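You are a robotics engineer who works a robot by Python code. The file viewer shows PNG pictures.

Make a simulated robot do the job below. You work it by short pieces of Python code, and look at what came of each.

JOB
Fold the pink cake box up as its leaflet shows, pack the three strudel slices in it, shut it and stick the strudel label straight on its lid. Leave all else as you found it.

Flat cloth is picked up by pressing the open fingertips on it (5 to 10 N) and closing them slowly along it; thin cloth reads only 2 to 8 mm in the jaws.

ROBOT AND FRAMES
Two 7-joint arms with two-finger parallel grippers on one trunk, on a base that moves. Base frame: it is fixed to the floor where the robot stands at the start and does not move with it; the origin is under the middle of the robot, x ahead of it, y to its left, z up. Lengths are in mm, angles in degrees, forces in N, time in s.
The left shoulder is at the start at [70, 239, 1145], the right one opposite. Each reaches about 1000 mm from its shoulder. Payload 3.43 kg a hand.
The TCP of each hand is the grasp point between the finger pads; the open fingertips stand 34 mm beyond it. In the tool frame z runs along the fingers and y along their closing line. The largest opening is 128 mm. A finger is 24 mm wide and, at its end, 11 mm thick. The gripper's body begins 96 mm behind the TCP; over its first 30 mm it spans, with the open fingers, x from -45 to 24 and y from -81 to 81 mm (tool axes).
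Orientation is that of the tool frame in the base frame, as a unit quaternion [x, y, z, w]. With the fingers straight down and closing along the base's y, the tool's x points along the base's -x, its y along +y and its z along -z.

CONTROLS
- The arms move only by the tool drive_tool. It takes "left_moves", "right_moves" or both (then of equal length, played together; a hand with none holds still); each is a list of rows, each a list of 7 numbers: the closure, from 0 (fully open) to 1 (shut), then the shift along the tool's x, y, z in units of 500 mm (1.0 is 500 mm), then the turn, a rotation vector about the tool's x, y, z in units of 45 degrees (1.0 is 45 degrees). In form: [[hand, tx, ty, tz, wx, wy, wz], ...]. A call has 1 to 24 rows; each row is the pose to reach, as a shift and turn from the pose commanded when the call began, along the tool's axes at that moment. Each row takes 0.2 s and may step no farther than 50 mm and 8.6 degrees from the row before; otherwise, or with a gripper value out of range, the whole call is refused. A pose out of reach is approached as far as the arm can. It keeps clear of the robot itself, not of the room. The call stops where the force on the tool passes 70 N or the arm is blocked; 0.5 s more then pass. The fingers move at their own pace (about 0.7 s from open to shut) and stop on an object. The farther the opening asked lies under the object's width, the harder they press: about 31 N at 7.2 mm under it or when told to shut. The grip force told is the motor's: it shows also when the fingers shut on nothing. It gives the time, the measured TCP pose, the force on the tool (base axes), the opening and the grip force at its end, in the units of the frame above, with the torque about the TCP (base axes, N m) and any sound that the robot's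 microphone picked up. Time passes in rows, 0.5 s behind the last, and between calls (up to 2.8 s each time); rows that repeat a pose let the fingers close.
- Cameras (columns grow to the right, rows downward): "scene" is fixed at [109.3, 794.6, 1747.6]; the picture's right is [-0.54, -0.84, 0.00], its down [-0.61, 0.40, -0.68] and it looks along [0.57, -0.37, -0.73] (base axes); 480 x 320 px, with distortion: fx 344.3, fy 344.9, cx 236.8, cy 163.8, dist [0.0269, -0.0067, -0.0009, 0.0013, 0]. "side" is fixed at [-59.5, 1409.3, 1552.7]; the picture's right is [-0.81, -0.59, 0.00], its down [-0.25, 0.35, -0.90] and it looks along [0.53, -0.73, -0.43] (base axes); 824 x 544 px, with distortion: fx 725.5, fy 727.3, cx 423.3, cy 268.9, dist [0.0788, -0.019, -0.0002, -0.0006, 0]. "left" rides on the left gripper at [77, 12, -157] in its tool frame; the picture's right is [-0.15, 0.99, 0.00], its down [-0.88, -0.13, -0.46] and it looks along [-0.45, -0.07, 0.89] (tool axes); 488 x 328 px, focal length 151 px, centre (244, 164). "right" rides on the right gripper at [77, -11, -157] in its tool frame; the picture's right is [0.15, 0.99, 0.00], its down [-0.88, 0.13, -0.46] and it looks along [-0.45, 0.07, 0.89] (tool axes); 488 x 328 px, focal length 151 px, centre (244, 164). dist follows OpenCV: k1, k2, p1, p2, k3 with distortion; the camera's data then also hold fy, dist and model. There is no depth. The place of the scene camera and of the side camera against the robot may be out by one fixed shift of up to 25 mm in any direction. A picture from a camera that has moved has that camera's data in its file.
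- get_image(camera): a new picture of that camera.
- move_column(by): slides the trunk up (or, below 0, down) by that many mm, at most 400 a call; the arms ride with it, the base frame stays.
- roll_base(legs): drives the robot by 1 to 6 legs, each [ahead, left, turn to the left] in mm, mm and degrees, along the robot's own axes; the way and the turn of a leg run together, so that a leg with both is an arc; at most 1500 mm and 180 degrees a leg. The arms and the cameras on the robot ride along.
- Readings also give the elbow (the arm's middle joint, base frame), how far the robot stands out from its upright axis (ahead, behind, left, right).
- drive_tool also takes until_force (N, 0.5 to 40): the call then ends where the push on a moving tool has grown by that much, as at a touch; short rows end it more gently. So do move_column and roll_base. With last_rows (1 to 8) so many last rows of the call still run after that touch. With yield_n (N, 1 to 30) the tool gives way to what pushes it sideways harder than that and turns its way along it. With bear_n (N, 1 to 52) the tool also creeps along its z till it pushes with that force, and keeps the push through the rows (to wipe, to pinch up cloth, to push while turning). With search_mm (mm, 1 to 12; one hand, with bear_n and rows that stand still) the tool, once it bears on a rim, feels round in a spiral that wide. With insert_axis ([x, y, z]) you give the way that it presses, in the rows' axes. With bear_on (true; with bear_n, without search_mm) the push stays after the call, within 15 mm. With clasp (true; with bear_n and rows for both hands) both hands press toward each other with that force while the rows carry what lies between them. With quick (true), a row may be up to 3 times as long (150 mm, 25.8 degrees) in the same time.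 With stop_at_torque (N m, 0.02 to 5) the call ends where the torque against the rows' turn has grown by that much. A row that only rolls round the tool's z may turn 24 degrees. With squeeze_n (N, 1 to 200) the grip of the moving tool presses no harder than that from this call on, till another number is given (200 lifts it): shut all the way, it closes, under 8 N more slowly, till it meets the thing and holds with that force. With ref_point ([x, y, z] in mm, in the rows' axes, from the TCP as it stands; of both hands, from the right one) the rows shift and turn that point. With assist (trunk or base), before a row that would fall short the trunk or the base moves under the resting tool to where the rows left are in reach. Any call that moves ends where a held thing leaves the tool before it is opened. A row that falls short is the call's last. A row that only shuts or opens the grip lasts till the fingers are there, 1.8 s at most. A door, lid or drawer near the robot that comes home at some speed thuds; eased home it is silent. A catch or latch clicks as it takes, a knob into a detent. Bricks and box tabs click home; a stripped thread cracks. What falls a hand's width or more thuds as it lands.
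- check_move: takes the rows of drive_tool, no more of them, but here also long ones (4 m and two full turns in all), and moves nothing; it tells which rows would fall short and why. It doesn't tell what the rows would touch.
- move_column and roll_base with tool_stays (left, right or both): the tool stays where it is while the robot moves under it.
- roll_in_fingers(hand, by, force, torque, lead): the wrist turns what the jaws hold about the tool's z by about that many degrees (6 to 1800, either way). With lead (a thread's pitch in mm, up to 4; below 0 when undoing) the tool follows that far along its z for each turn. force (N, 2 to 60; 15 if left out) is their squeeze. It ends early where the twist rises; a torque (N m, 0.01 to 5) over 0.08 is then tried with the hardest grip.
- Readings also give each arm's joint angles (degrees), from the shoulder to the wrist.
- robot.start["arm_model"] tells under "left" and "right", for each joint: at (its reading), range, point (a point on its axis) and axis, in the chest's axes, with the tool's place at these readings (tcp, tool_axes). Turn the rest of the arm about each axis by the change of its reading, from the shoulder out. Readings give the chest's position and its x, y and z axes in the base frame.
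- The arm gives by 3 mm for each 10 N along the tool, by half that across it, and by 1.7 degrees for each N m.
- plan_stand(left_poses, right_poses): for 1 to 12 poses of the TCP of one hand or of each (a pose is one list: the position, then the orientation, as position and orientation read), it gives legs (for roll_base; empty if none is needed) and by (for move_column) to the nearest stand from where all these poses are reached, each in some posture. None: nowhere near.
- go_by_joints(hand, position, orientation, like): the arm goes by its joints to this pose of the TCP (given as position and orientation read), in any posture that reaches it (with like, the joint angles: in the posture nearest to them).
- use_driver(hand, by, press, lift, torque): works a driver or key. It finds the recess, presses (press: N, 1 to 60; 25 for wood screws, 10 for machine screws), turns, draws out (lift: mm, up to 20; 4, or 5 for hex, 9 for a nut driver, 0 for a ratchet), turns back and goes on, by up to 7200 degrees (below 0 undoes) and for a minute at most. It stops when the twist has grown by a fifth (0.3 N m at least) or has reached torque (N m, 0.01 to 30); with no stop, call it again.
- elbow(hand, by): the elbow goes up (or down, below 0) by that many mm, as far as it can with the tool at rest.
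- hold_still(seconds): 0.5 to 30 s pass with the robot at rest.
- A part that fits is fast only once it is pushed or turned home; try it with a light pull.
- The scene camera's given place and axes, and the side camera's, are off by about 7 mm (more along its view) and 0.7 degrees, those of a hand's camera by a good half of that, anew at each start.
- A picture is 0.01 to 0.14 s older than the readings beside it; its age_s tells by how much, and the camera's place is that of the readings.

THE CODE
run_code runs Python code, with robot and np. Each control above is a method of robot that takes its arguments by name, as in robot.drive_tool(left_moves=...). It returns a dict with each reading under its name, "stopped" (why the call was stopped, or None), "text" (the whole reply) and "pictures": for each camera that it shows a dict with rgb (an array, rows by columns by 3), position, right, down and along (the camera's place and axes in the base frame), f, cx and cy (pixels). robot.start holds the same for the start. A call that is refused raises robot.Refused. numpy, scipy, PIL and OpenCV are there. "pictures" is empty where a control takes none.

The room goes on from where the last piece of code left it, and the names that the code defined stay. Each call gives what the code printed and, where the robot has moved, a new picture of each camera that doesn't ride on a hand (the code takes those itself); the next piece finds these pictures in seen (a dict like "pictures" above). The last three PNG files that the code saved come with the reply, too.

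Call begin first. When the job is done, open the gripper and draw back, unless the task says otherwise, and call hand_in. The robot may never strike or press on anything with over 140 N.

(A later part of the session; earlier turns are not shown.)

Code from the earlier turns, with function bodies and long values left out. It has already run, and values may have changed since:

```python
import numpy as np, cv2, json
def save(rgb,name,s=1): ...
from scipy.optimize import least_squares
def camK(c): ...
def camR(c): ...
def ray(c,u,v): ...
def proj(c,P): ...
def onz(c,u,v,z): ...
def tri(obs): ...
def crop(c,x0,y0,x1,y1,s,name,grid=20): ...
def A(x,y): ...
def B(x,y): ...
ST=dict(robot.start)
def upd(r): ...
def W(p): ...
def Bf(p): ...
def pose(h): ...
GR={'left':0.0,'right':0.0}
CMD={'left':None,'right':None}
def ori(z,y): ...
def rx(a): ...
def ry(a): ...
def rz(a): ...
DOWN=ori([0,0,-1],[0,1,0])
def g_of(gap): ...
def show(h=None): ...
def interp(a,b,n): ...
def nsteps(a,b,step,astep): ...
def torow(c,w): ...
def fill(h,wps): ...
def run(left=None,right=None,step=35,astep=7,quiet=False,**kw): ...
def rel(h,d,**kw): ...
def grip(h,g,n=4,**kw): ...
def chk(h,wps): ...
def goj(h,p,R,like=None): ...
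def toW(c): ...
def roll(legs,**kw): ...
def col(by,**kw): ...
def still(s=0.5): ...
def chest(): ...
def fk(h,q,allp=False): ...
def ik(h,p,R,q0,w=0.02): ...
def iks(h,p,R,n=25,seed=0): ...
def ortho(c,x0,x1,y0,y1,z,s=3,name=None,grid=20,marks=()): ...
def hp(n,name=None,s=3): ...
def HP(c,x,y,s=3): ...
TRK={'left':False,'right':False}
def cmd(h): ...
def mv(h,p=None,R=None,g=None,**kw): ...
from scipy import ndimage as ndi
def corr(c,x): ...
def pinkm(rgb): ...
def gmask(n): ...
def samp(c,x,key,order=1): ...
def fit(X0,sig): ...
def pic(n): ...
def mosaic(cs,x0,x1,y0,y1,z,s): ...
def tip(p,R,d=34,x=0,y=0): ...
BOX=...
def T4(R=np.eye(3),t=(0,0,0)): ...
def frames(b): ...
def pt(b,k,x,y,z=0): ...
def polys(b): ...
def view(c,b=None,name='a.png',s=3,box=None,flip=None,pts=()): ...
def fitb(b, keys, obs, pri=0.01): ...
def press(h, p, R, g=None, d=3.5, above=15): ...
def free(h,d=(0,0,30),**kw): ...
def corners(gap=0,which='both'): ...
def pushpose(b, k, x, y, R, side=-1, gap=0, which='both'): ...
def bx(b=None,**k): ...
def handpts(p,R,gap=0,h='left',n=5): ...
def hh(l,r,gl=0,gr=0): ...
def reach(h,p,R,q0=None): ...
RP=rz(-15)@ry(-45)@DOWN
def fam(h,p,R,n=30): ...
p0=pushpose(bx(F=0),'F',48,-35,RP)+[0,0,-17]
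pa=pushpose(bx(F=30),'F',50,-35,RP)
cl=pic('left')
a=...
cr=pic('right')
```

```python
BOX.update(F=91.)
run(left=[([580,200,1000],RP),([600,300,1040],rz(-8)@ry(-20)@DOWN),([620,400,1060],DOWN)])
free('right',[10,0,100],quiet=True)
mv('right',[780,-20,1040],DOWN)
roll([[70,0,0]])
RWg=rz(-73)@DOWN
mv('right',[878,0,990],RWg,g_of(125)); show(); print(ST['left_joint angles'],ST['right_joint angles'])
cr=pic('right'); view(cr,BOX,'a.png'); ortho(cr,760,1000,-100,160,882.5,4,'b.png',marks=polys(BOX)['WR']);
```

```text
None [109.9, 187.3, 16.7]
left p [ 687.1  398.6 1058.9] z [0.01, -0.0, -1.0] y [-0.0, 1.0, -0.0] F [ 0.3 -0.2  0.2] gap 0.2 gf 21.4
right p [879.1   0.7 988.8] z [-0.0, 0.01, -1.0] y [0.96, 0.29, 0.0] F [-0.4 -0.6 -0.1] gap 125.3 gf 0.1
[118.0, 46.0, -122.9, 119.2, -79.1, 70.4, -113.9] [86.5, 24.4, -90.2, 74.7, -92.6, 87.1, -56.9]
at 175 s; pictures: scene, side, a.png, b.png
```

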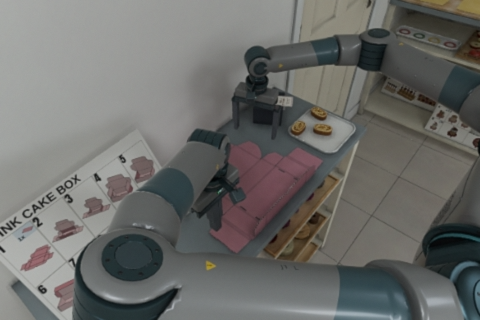

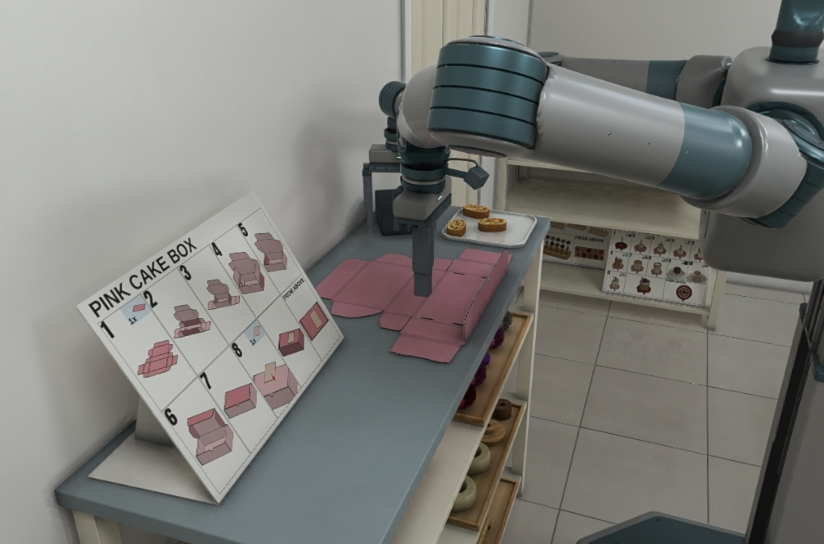

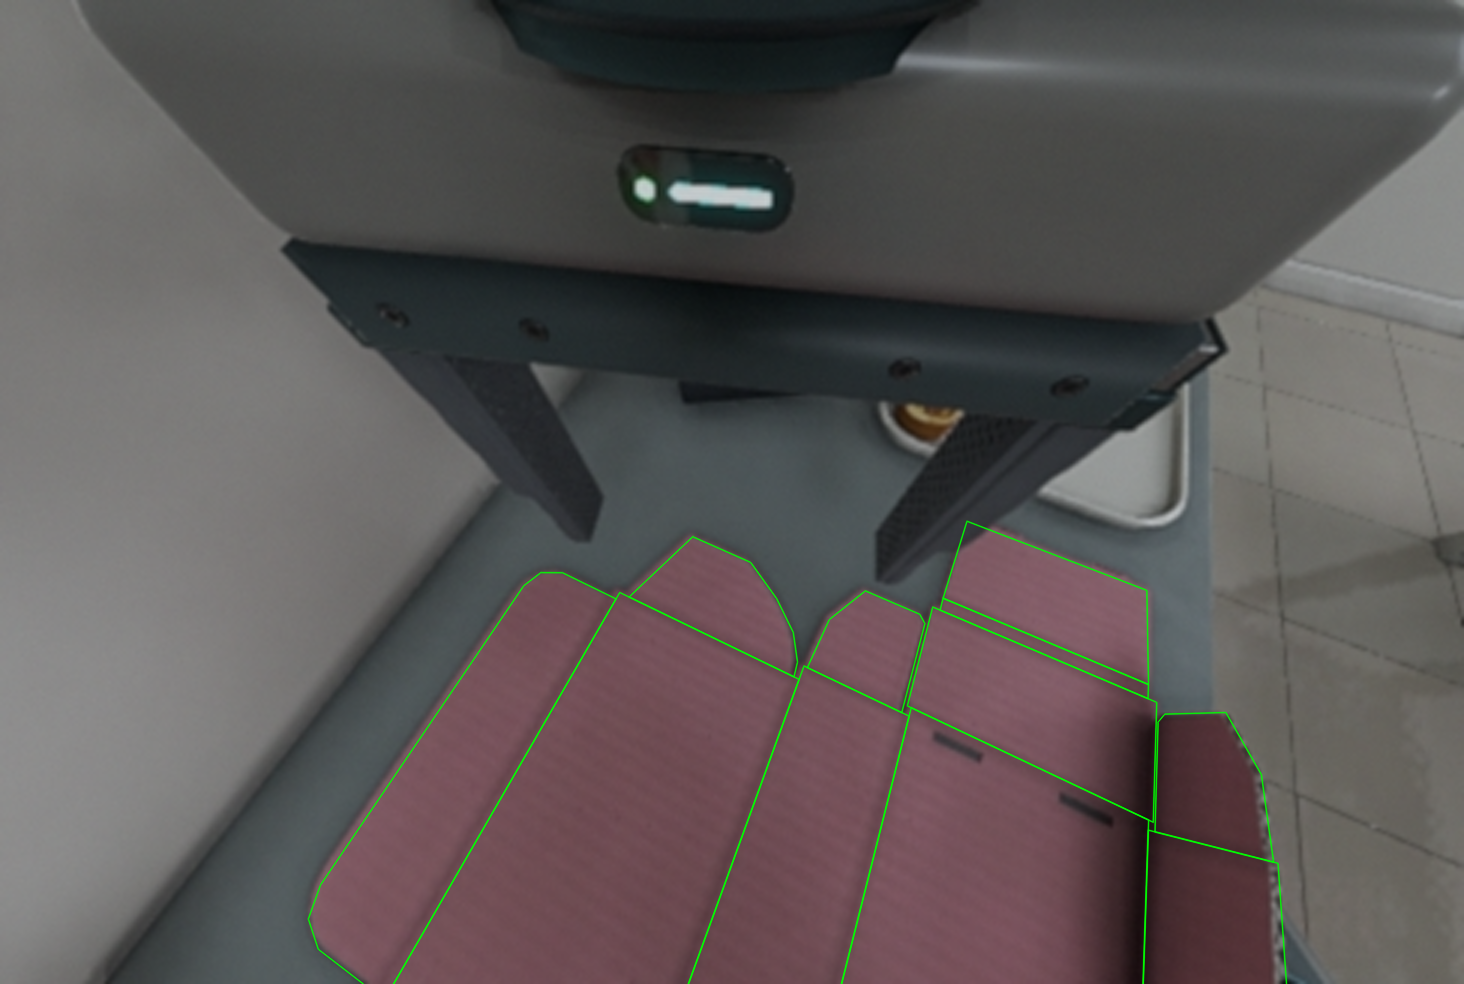

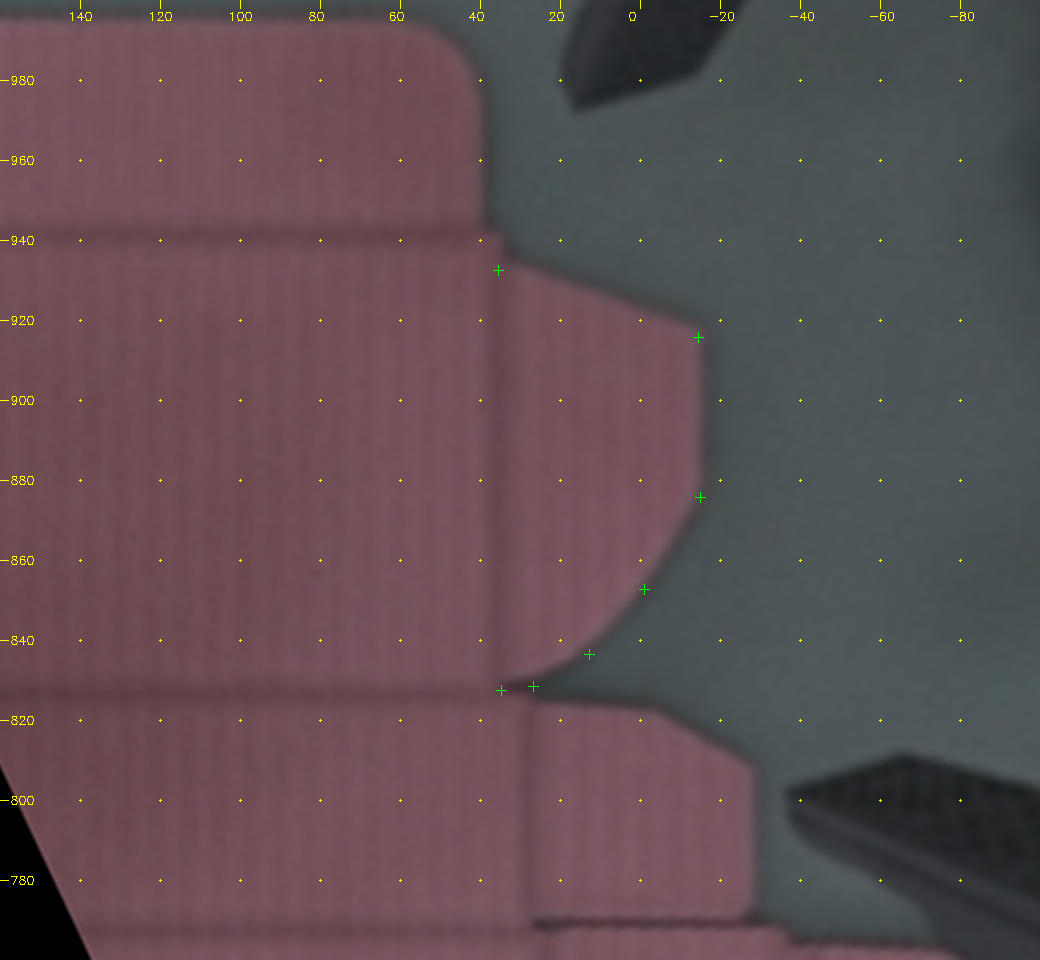

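```python
BOX.update(x=707.3,y=131.5,yaw=0.4)
RL=rx(-25)@DOWN
press('left',[722,185],RL,1.0,d=4.5,above=80)
RWg=rz(-77.3)@DOWN
mv('right',[889.2,8,940],RWg,g_of(106)); mv('right',[889.2,8,921],RWg); show('right')
r=mv('right',[889.2,8,908],RWg,step=2,until_force=2.5,quiet=True); show('right')
cr=pic('right'); view(cr,None,'a.png',6,(130,130,360,260))
```

```text
touch dz 0.6 True
left p [723.4 199.  917.9] z [0.0, -0.42, -0.91] y [0.0, 0.91, -0.42] F [-0.9  2.9  8.9] gap 0.2 gf 21.6
right p [890.    8.6 922.7] z [-0.01, -0.0, -1.0] y [0.98, 0.22, -0.01] F [0.4 0.3 0.1] gap 106.2 gf 0.0
right p [888.7   6.6 913.7] z [-0.0, -0.0, -1.0] y [0.98, 0.22, -0.0] F [-0.2  0.1  1.2] gap 106.2 gf 0.0
at 186 s; pictures: scene, side, a.png
```

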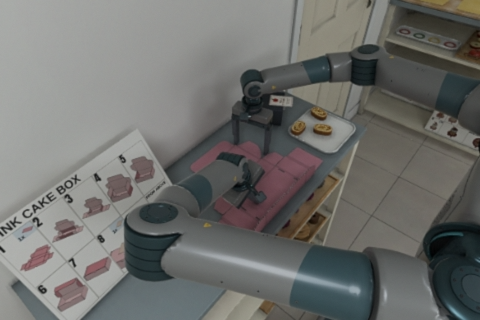

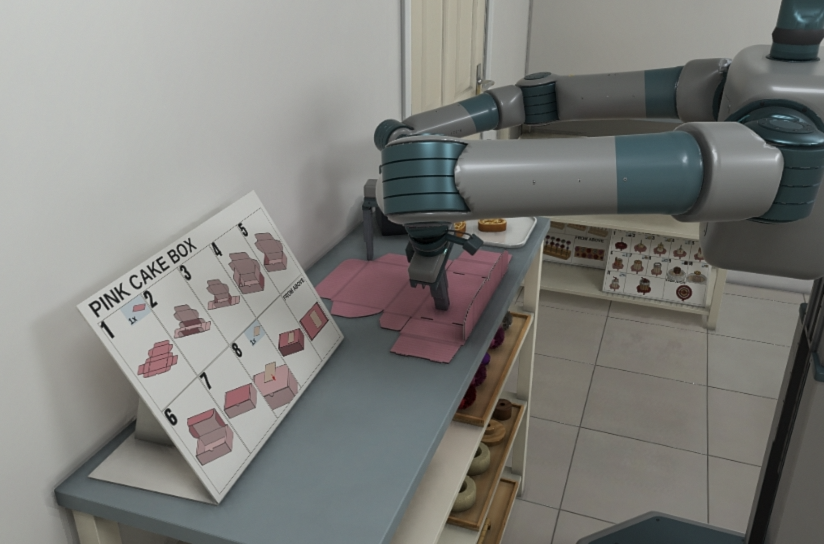

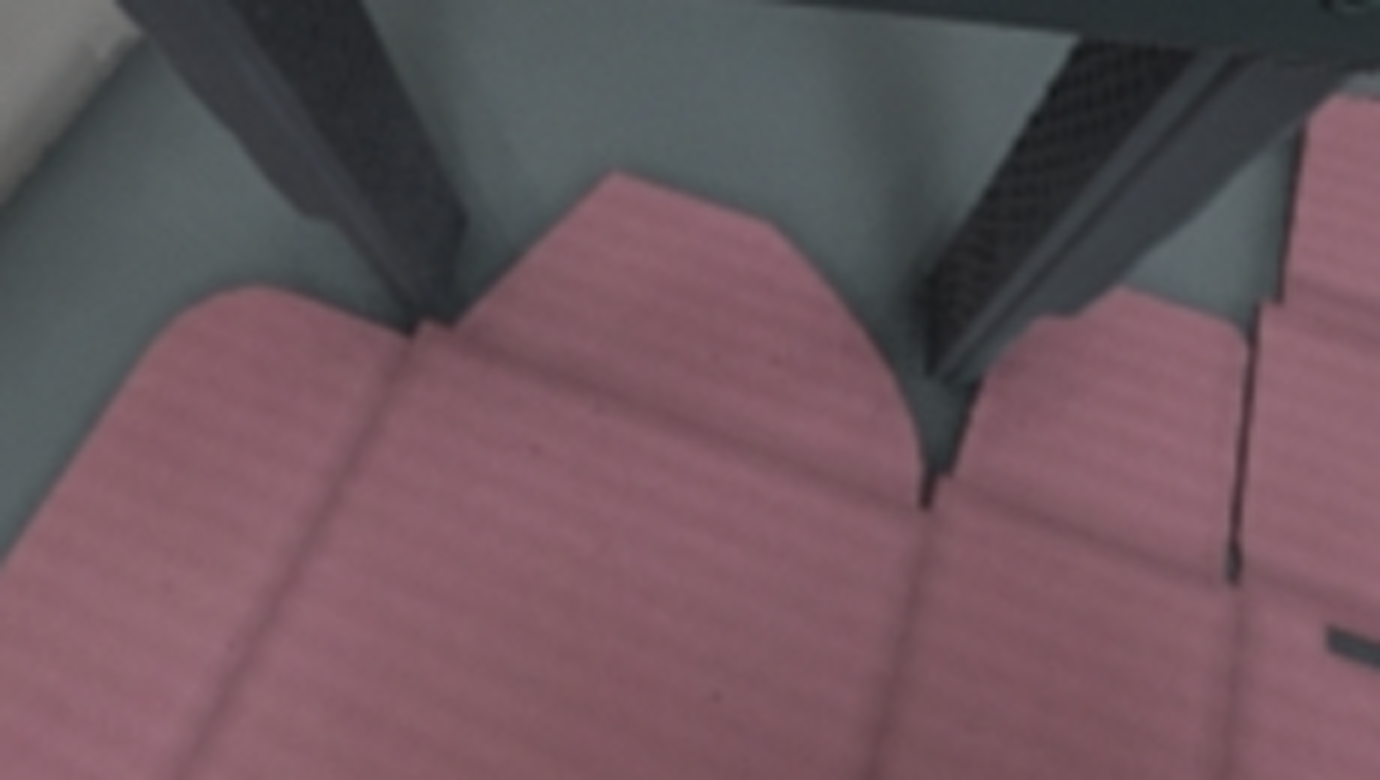

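```python
TRK['right']=True; CMD['right']=None
grip('right',g_of(80),n=6,squeeze_n=8); show('right')
Tg=np.linalg.inv(frames(BOX)['LID'])@T4(*pose('right')[::-1])
def wpose(th):
    M=frames(bx(B=th,LID=0.5*min(th,32)))['LID']@Tg; return (M[:3,3]+M[:3,:3]@[0,0,-2*min(th,30)/30],M[:3,:3])
run(right=[wpose(t) for t in (3,6,10)],step=4,astep=2); still(.5); show()
view(pic('right'),bx(B=10,LID=5),'a.png'); view(pic('left'),bx(B=10,LID=5),'b.png');
```

```text
right p [888.7   7.1 914.2] z [-0.0, -0.0, -1.0] y [0.98, 0.22, -0.0] F [ 0.1 -0.9  0.6] gap 82.2 gf 2.4
>> stopped in row 8 (right hand): the held thing left the tool; the commanded pose is now the measured one
STOPPED stopped in row 8 (right hand): the held thing left the tool; the commanded pose is now the measured one
left p [722.5 198.8 918.7] z [-0.0, -0.42, -0.91] y [-0.0, 0.91, -0.42] F [0.4 0.4 0.6] gap 0.2 gf 21.7
right p [883.8   7.7 929.7] z [0.16, -0.0, -0.99] y [0.96, 0.22, 0.16] F [0.2 0.4 0.6] gap 79.3 gf 0.0
at 191 s; pictures: scene, side, a.png, b.png
```

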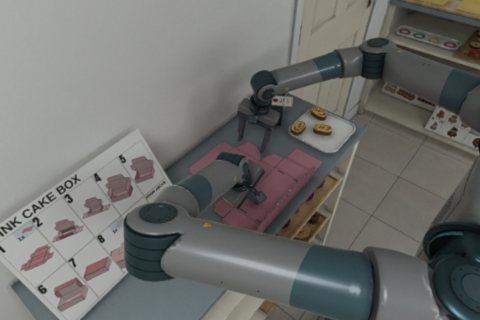

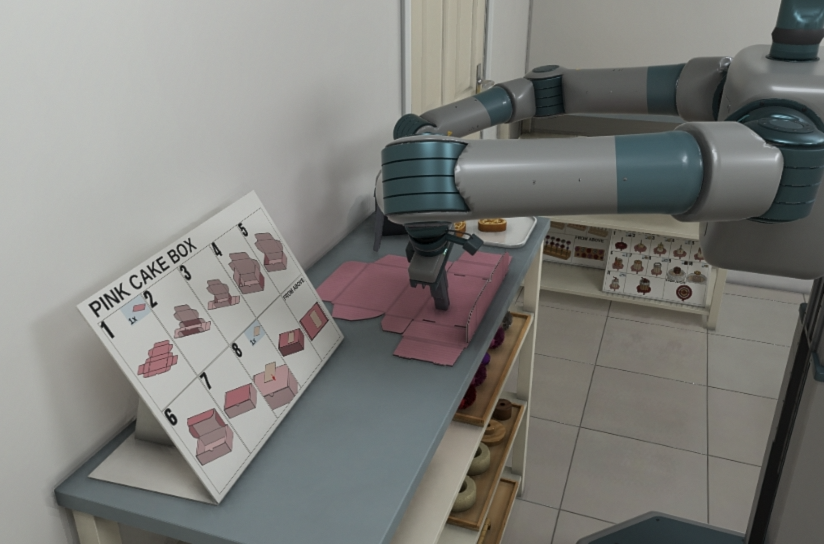

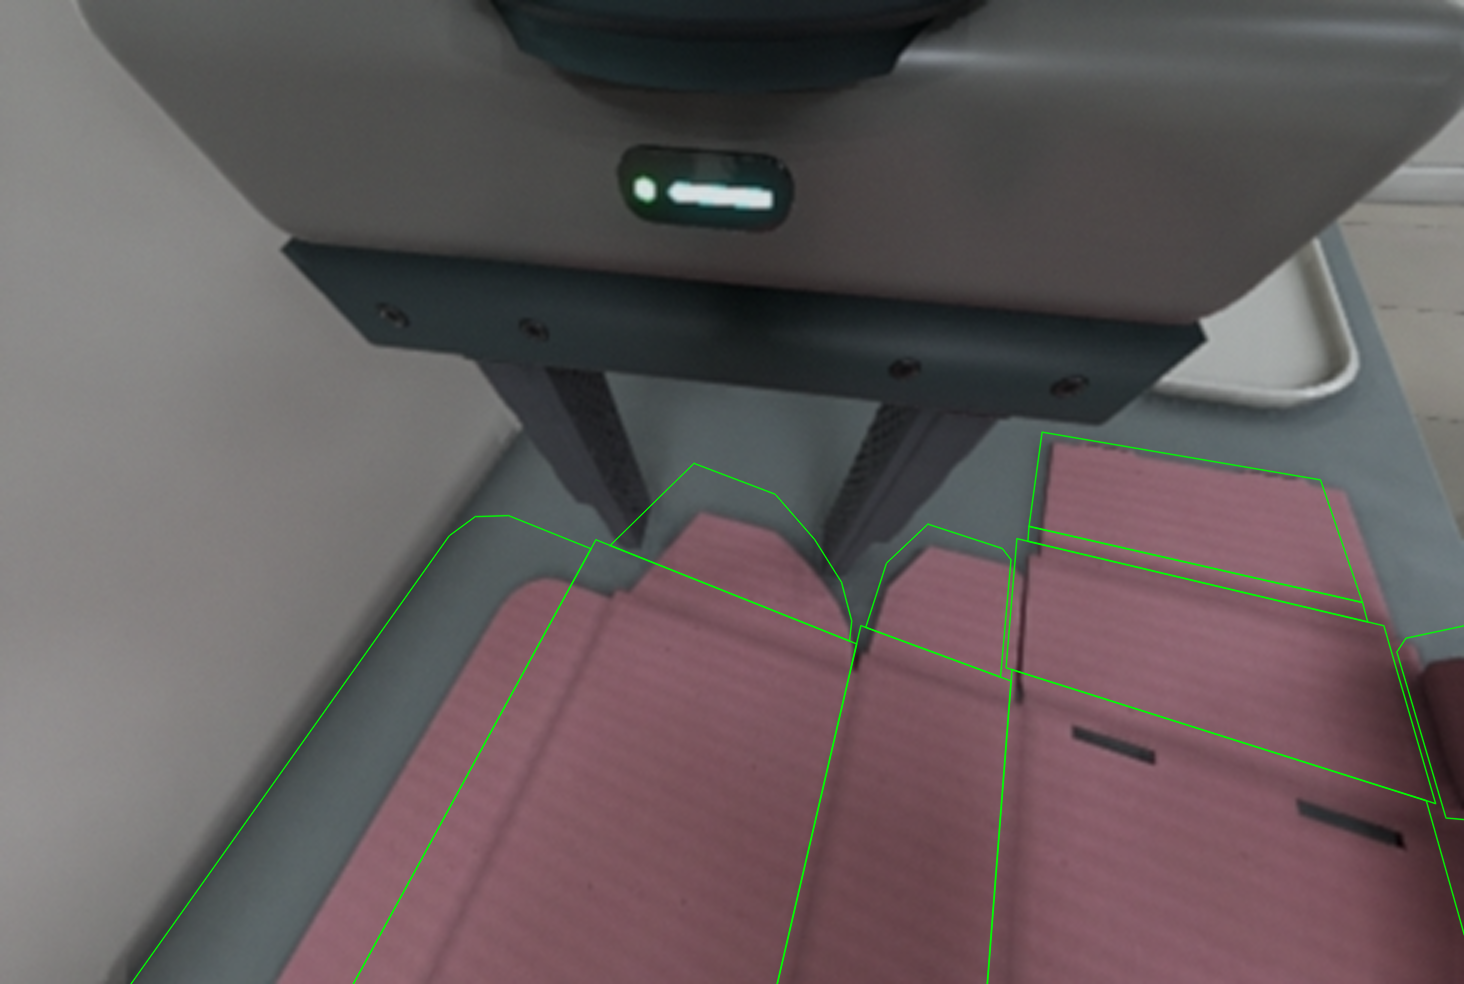

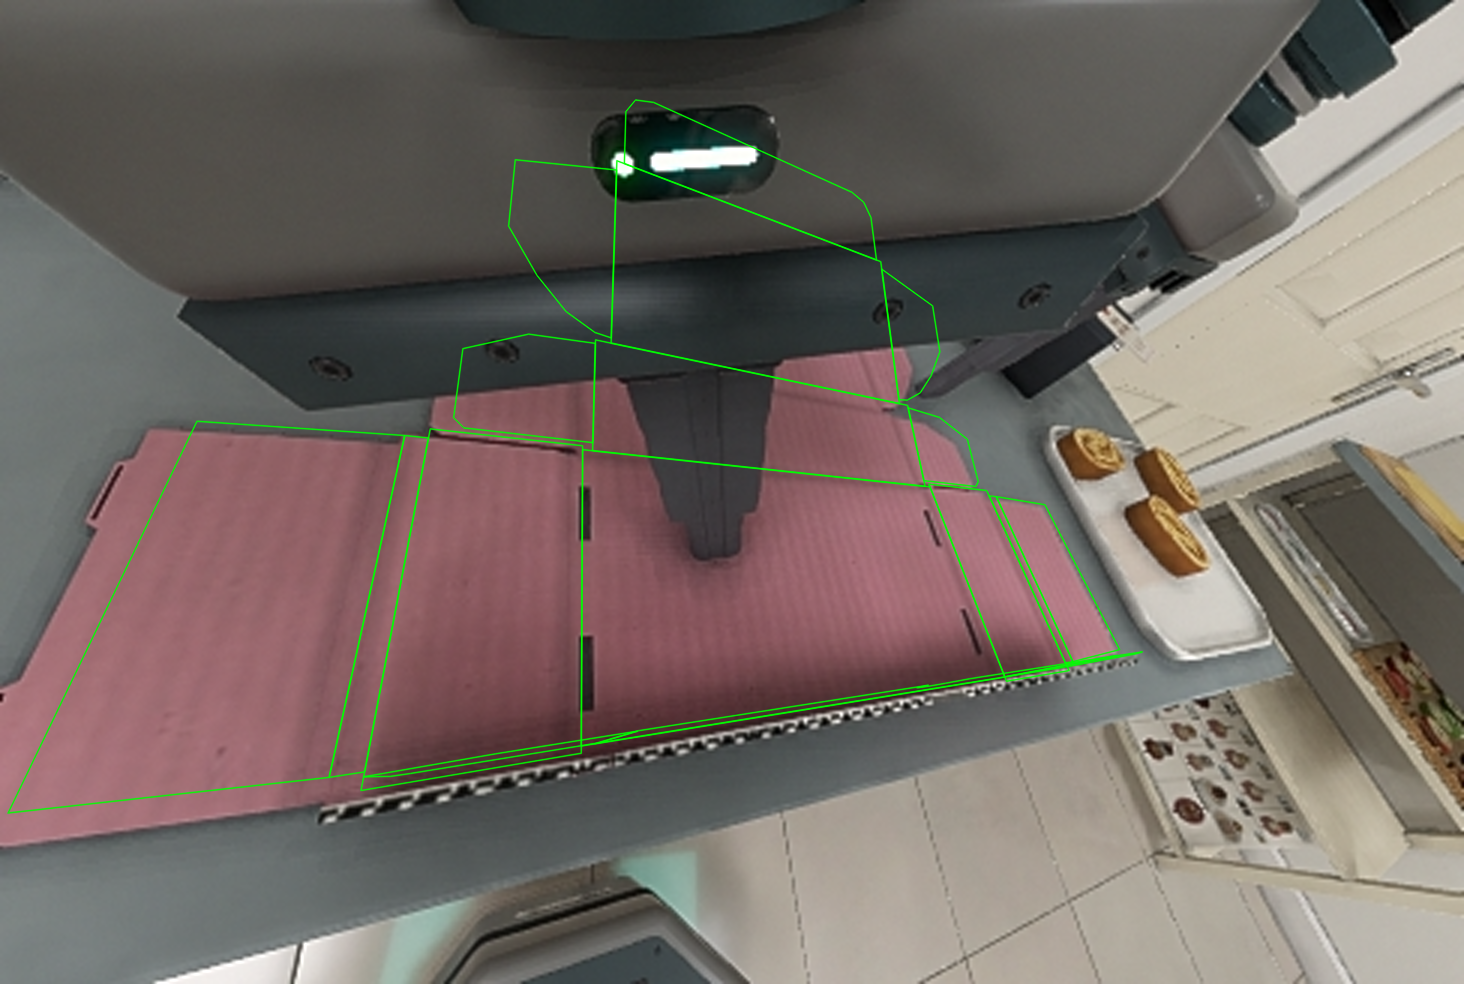

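```python
lib6=r'''
SLOTS=[(-31,102.3),(31,102.3),(-31,-102.3),(31,-102.3)]
def slotfit(cs,b=None,use=(0,1,2,3),rad=16,verbose=True):
    b=dict(BOX if b is None else b); A=[];Bp=[];Wt=[]
    for c in cs:
        for i in use:
            M=frames(b)['base']; s=2
            u,v=np.meshgrid(np.arange(-12-rad,12+rad+.1,1/s),np.arange(-rad,rad+.1,1/s),indexing='ij')
            P=(np.stack([u+SLOTS[i][0],v+SLOTS[i][1],u*0+1.0,u*0+1],-1)@M.T)[...,:3]
            uv=proj(c,P.reshape(-1,3)); f=c['rgb'].astype(float)
            im=ndi.map_coordinates(f[...,0],[uv[:,1],uv[:,0]],order=1).reshape(u.shape).astype(np.float32)
            T=np.ones((int(32*s),int(12*s)),np.float32); T[4*s:-4*s,int(3.75*s)+1:-int(3.75*s)-1]=0
            T=cv2.GaussianBlur(T,(0,0),1.0*s)
            res=cv2.matchTemplate(im,T,cv2.TM_CCOEFF_NORMED); k=np.unravel_index(res.argmax(),res.shape)
            if res.max()>0.75:
                q=np.array([u[0,0]+(k[0]+(T.shape[0]-1)/2)/s+SLOTS[i][0],v[0,0]+(k[1]+(T.shape[1]-1)/2)/s+SLOTS[i][1],1,1]); Q=(M@q)[:3]
                A.append(SLOTS[i]);Bp.append(Q[:2]);Wt.append(200/np.linalg.norm(Q-c['position']))
                if verbose: print(c['name'],i,round(float(res.max()),2),Q[:2])
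    if len(A)<2: print('too few slots'); return b
    A=np.array(A);Bp=np.array(Bp);Wt=np.array(Wt)[:,None]
    s=least_squares(lambda x:np.r_[((A@rz(x[2])[:2,:2].T+x[:2]-Bp)*Wt).ravel(),.3*(x[2]-b['yaw'])],[b['x'],b['y'],b['yaw']])
    b.update(x=float(s.x[0]),y=float(s.x[1]),yaw=float(s.x[2])); print('box',s.x,'rms',round(float(np.sqrt(np.mean(s.fun**2))),2)); return b
def bear(h,n,rows=8):
    TRK[h]=False
    r=upd(robot.drive_tool(**{h+'_moves':[[GR[h],0,0,0,0,0,0]]*rows},bear_n=n,bear_on=True)); CMD[h]=None
    print('>>',[l for l in r['text'].split('\n') if not any(l.startswith(x) for x in ('time','left','right','trunk tr','robot x','stands','chest'))]); show(h); return r
'''
exec(lib6); open('lib6.py','w').write(lib6)
TRK['right']=False
mv('right',[889,8,950],RWg,g_of(106))
BOX=slotfit([pic('left'),pic('right')],bx(y=139,x=705))
bear('left',20)
view(pic('right'),BOX,'a.png'); view(pic('left'),BOX,'b.png');
```

```text
left 0 0.88 [670.5 239.8]
left 1 0.97 [733.5 240.8]
left 3 0.96 [736.   36.2]
right 2 0.76 [670.5  35.2]
right 3 0.96 [734.   36.1]
box [702.6 138.    0.4] rms 0.57
>> []
left p [723.5 197.7 915.9] z [0.0, -0.42, -0.91] y [-0.0, 0.91, -0.42] F [-1.9  6.6 17.5] gap 0.2 gf 21.2
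at 194 s; pictures: scene, side, a.png, b.png
```

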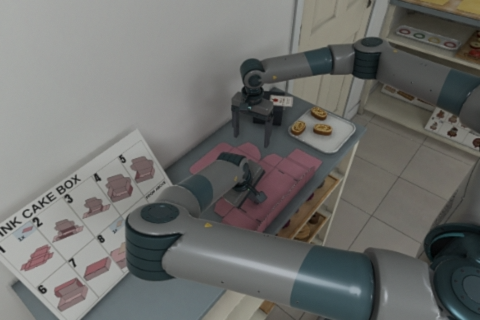

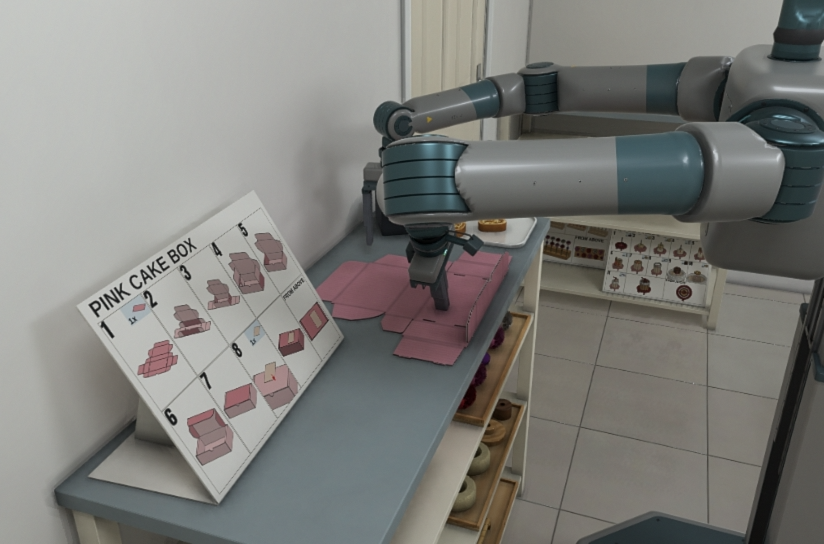

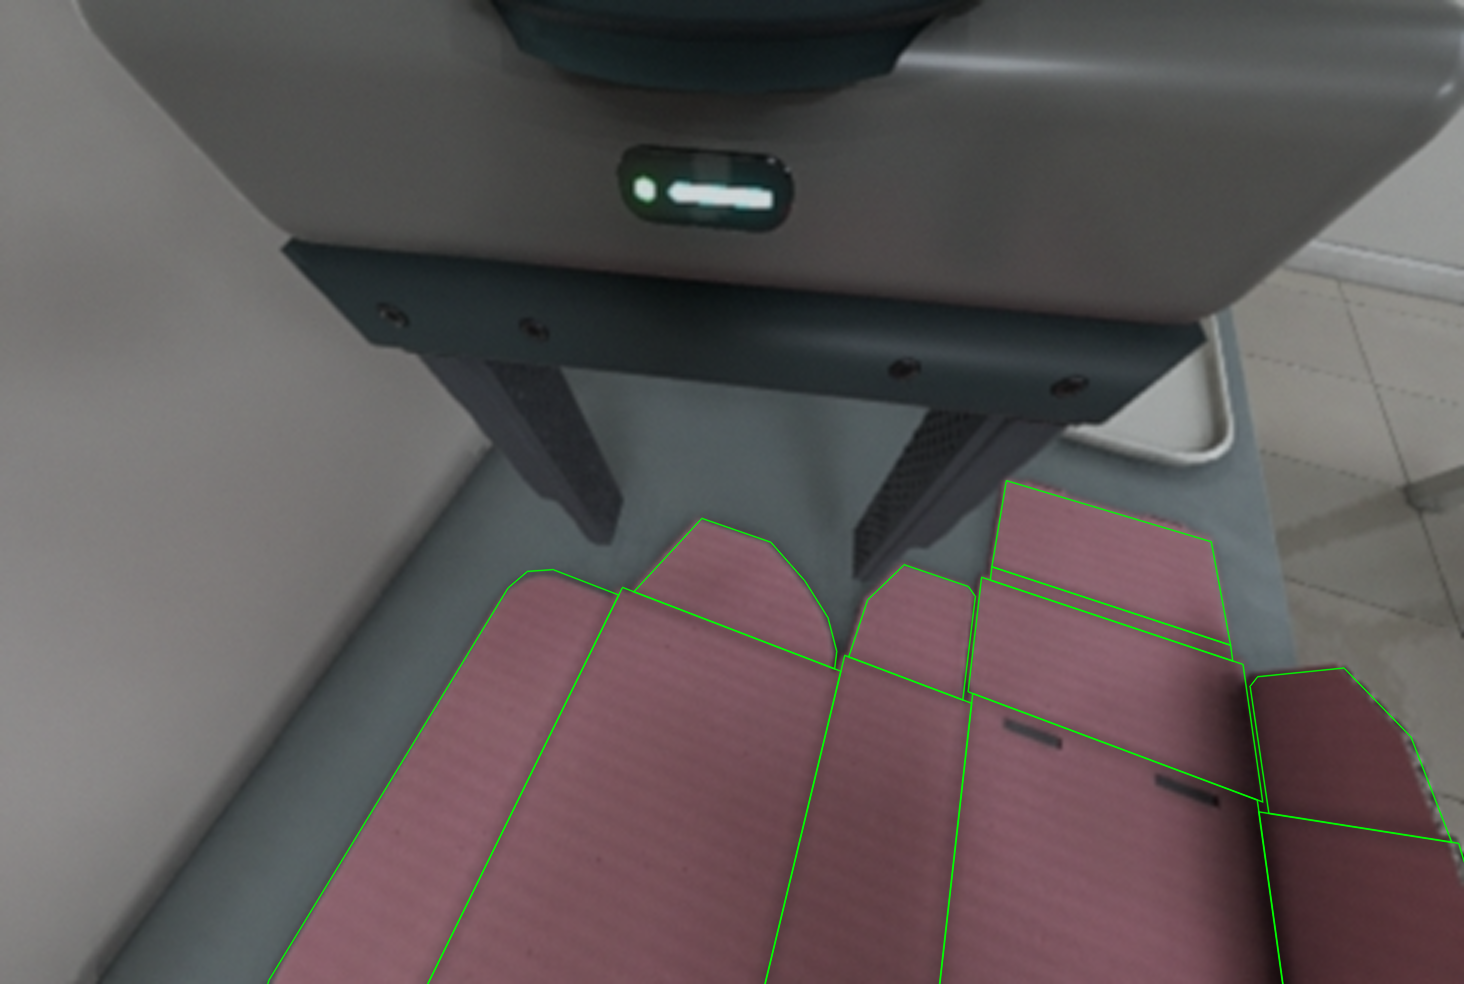

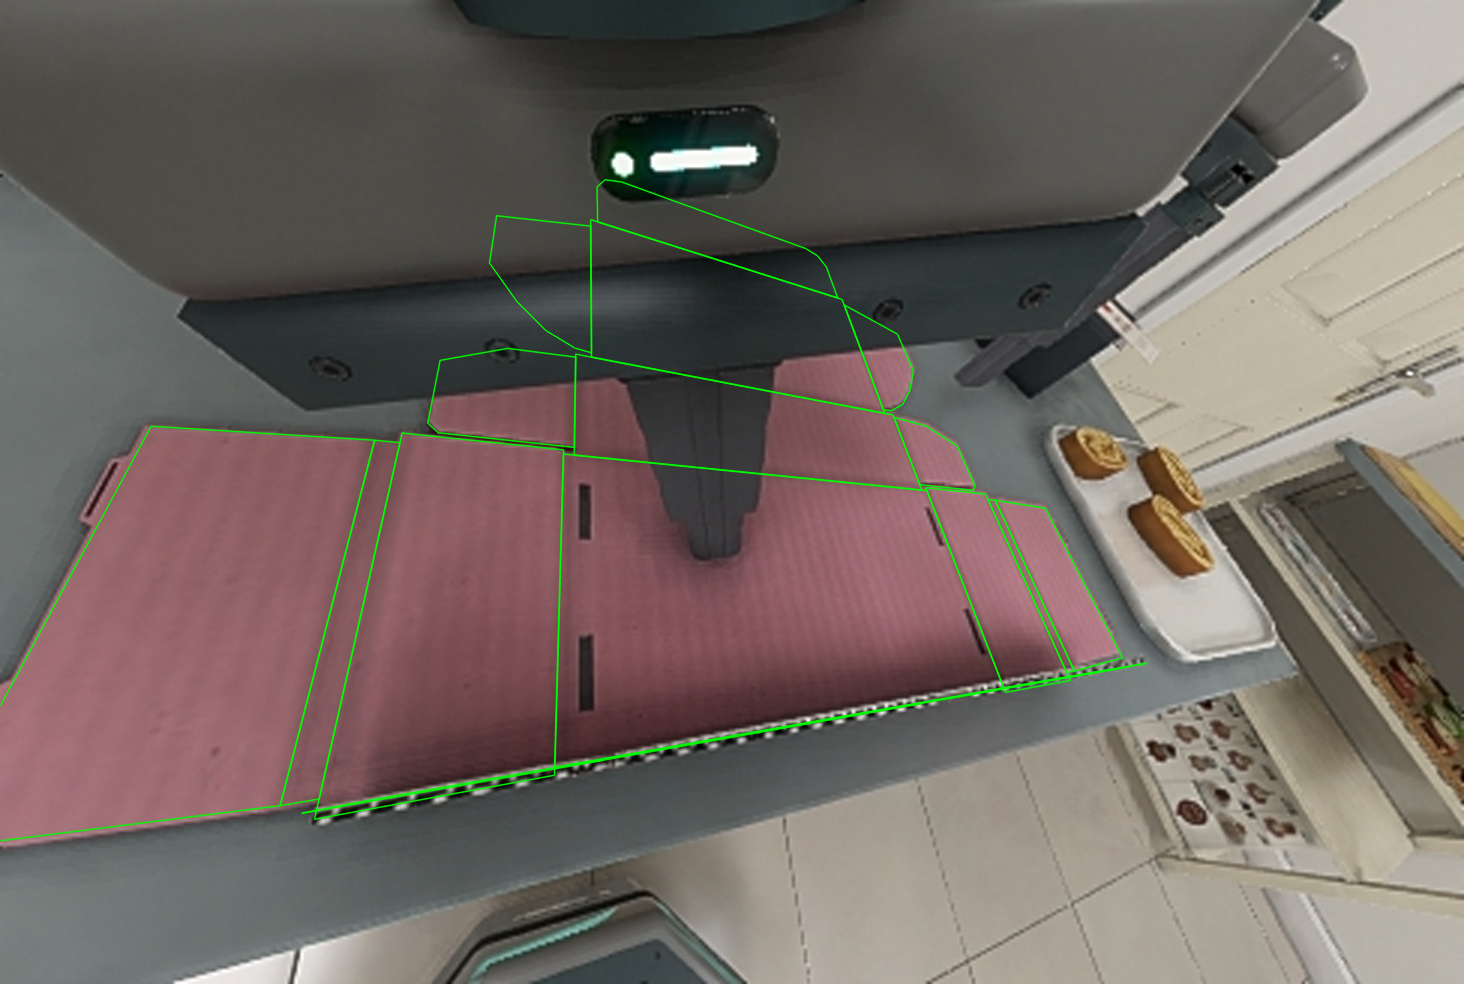

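```python
pw=np.array([889.2-707.3+BOX['x']-0.5,9-131.5+BOX['y']])
mv('right',[*pw,921],RWg,g_of(105))
r=mv('right',[*pw,908],RWg,step=2,until_force=2.5,quiet=True); show()
TRK['right']=True; CMD['right']=None
grip('right',g_of(85),n=8,squeeze_n=6); show()
view(pic('right'),BOX,'a.png',6,(130,130,360,260));
```

```text
left p [723.6 197.5 915.9] z [0.0, -0.42, -0.91] y [-0.0, 0.91, -0.42] F [-1.8  6.7 18.1] gap 0.2 gf 21.5
right p [883.9  14.8 918.3] z [0.0, 0.0, -1.0] y [0.98, 0.22, 0.0] F [-0.  -0.4  1. ] gap 109.3 gf 0.2
left p [725.8 196.9 915.2] z [0.0, -0.42, -0.91] y [0.0, 0.91, -0.42] F [-1.7  6.2 18.7] gap 0.2 gf 21.0
right p [884.4  15.1 918.2] z [0.0, -0.0, -1.0] y [0.98, 0.22, 0.0] F [-0.2  0.3  1.8] gap 85.5 gf 0.1
at 200 s; pictures: scene, side, a.png
```

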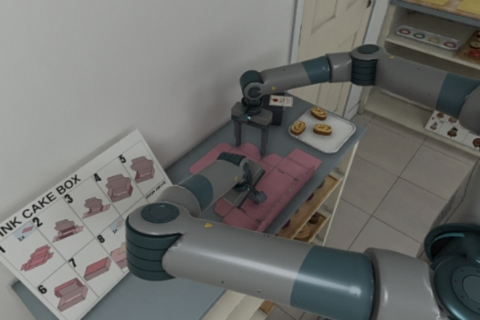

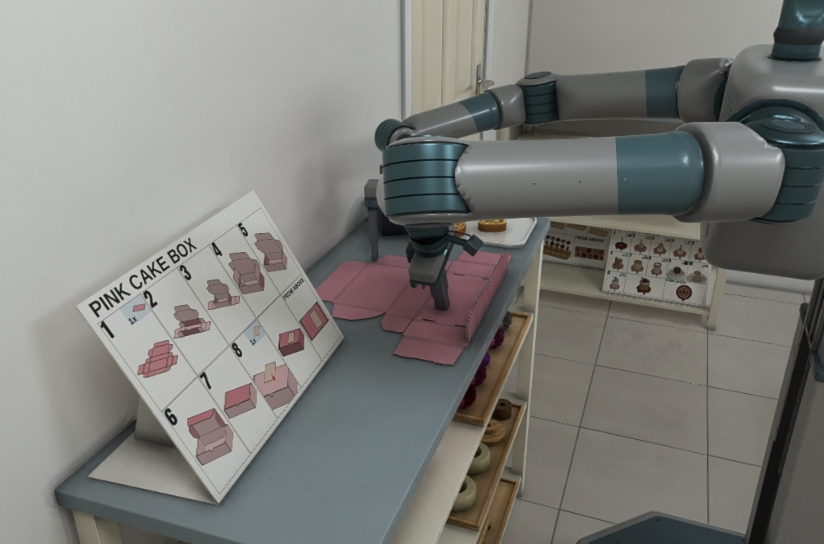

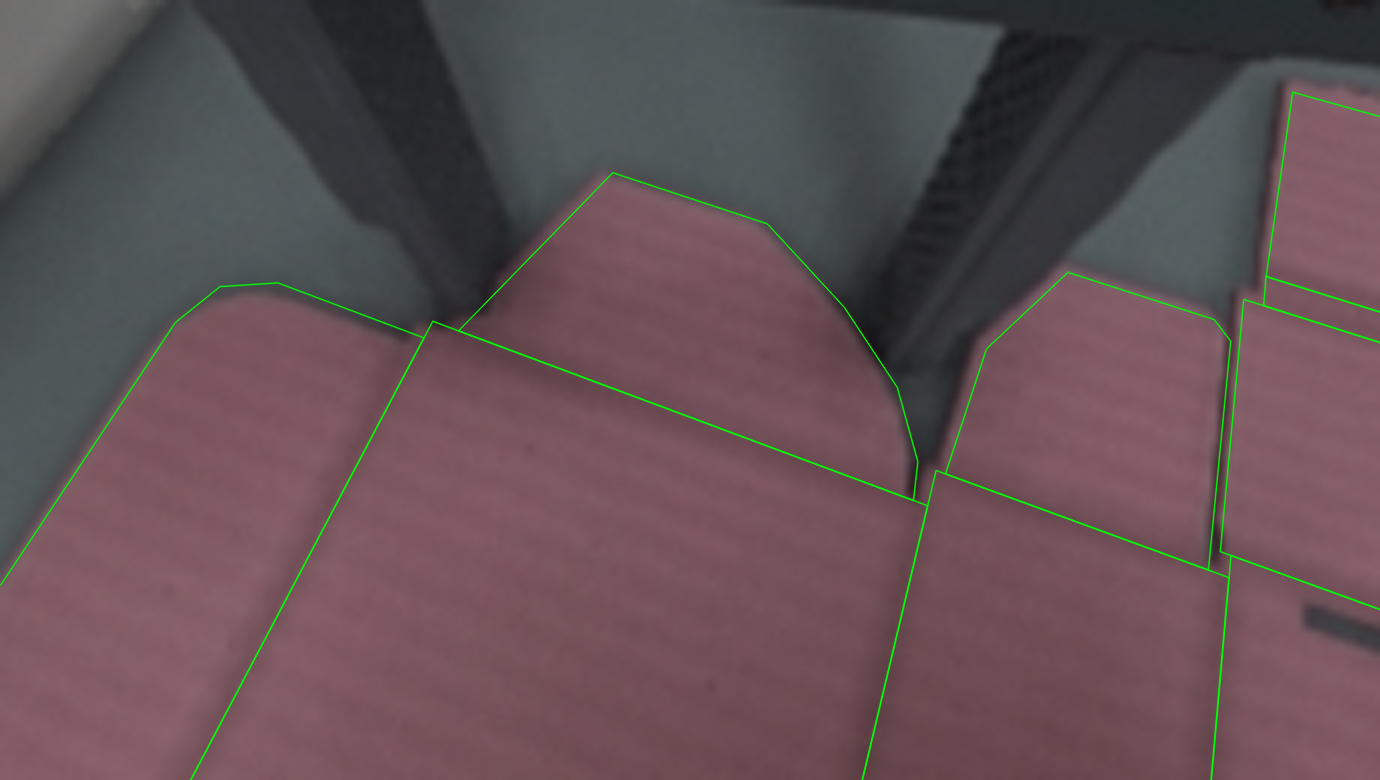

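```python
TRK['right']=False
pw=pw+[1,-4]
mv('right',[*pw,932],RWg,g_of(106)); mv('right',[*pw,924],RWg)
r=mv('right',[*pw,908],RWg,step=2,until_force=2.5,quiet=True); show('right')
TRK['right']=True; CMD['right']=None
if pose('right')[0][2]<915:
    grip('right',g_of(80),n=8,squeeze_n=6); show()
view(pic('right'),BOX,'a.png',6,(130,130,360,260));
```

```text
right p [884.   10.4 915.5] z [-0.0, 0.0, -1.0] y [0.98, 0.22, -0.0] F [-0.5 -0.8  0.9] gap 105.7 gf 0.1
at 204 s; pictures: scene, side, a.png
```

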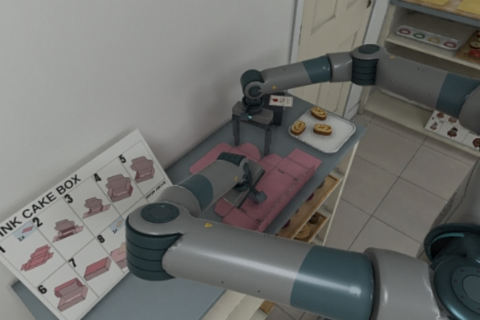

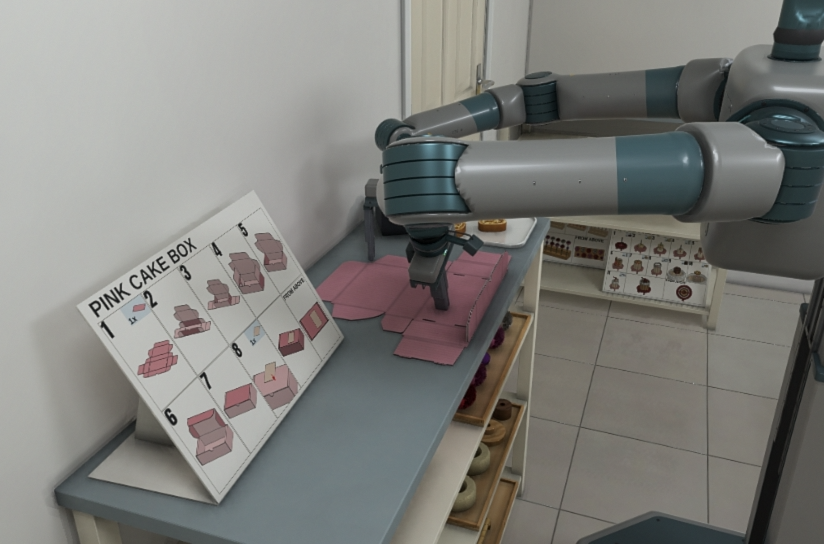

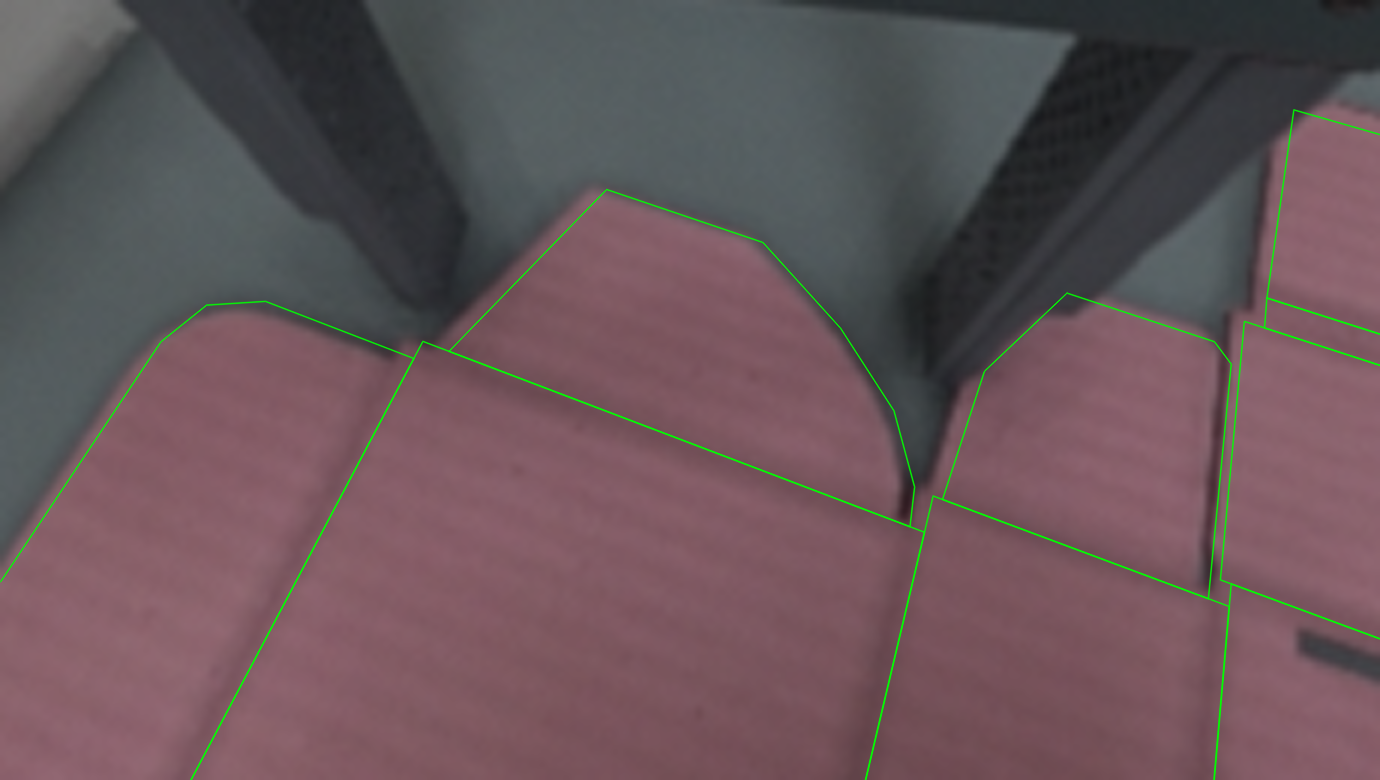

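```python
TRK['right']=False
pw=np.array([887.8,11.])
mv('right',[884,10.5,924],RWg); mv('right',[*pw,922],RWg)
r=mv('right',[*pw,908],RWg,step=2,until_force=2.5,quiet=True); show('right')
TRK['right']=True; CMD['right']=None
if pose('right')[0][2]<915.5:
    grip('right',g_of(80),n=8,squeeze_n=6); show()
view(pic('right'),BOX,'a.png',6,(130,130,360,260));
```

```text
right p [886.5  12.9 914.2] z [0.0, -0.01, -1.0] y [0.98, 0.22, -0.0] F [ 0.8 -1.2  2.1] gap 105.6 gf 0.0
left p [725.9 196.5 915.2] z [0.0, -0.42, -0.91] y [0.0, 0.91, -0.42] F [-2.1  6.1 19.2] gap 0.2 gf 22.1
right p [888.6  10.6 914.8] z [0.01, -0.01, -1.0] y [0.98, 0.22, 0.0] F [ 1.9 -1.3 -0.1] gap 86.6 gf 5.4
at 210 s; pictures: scene, side, a.png
```

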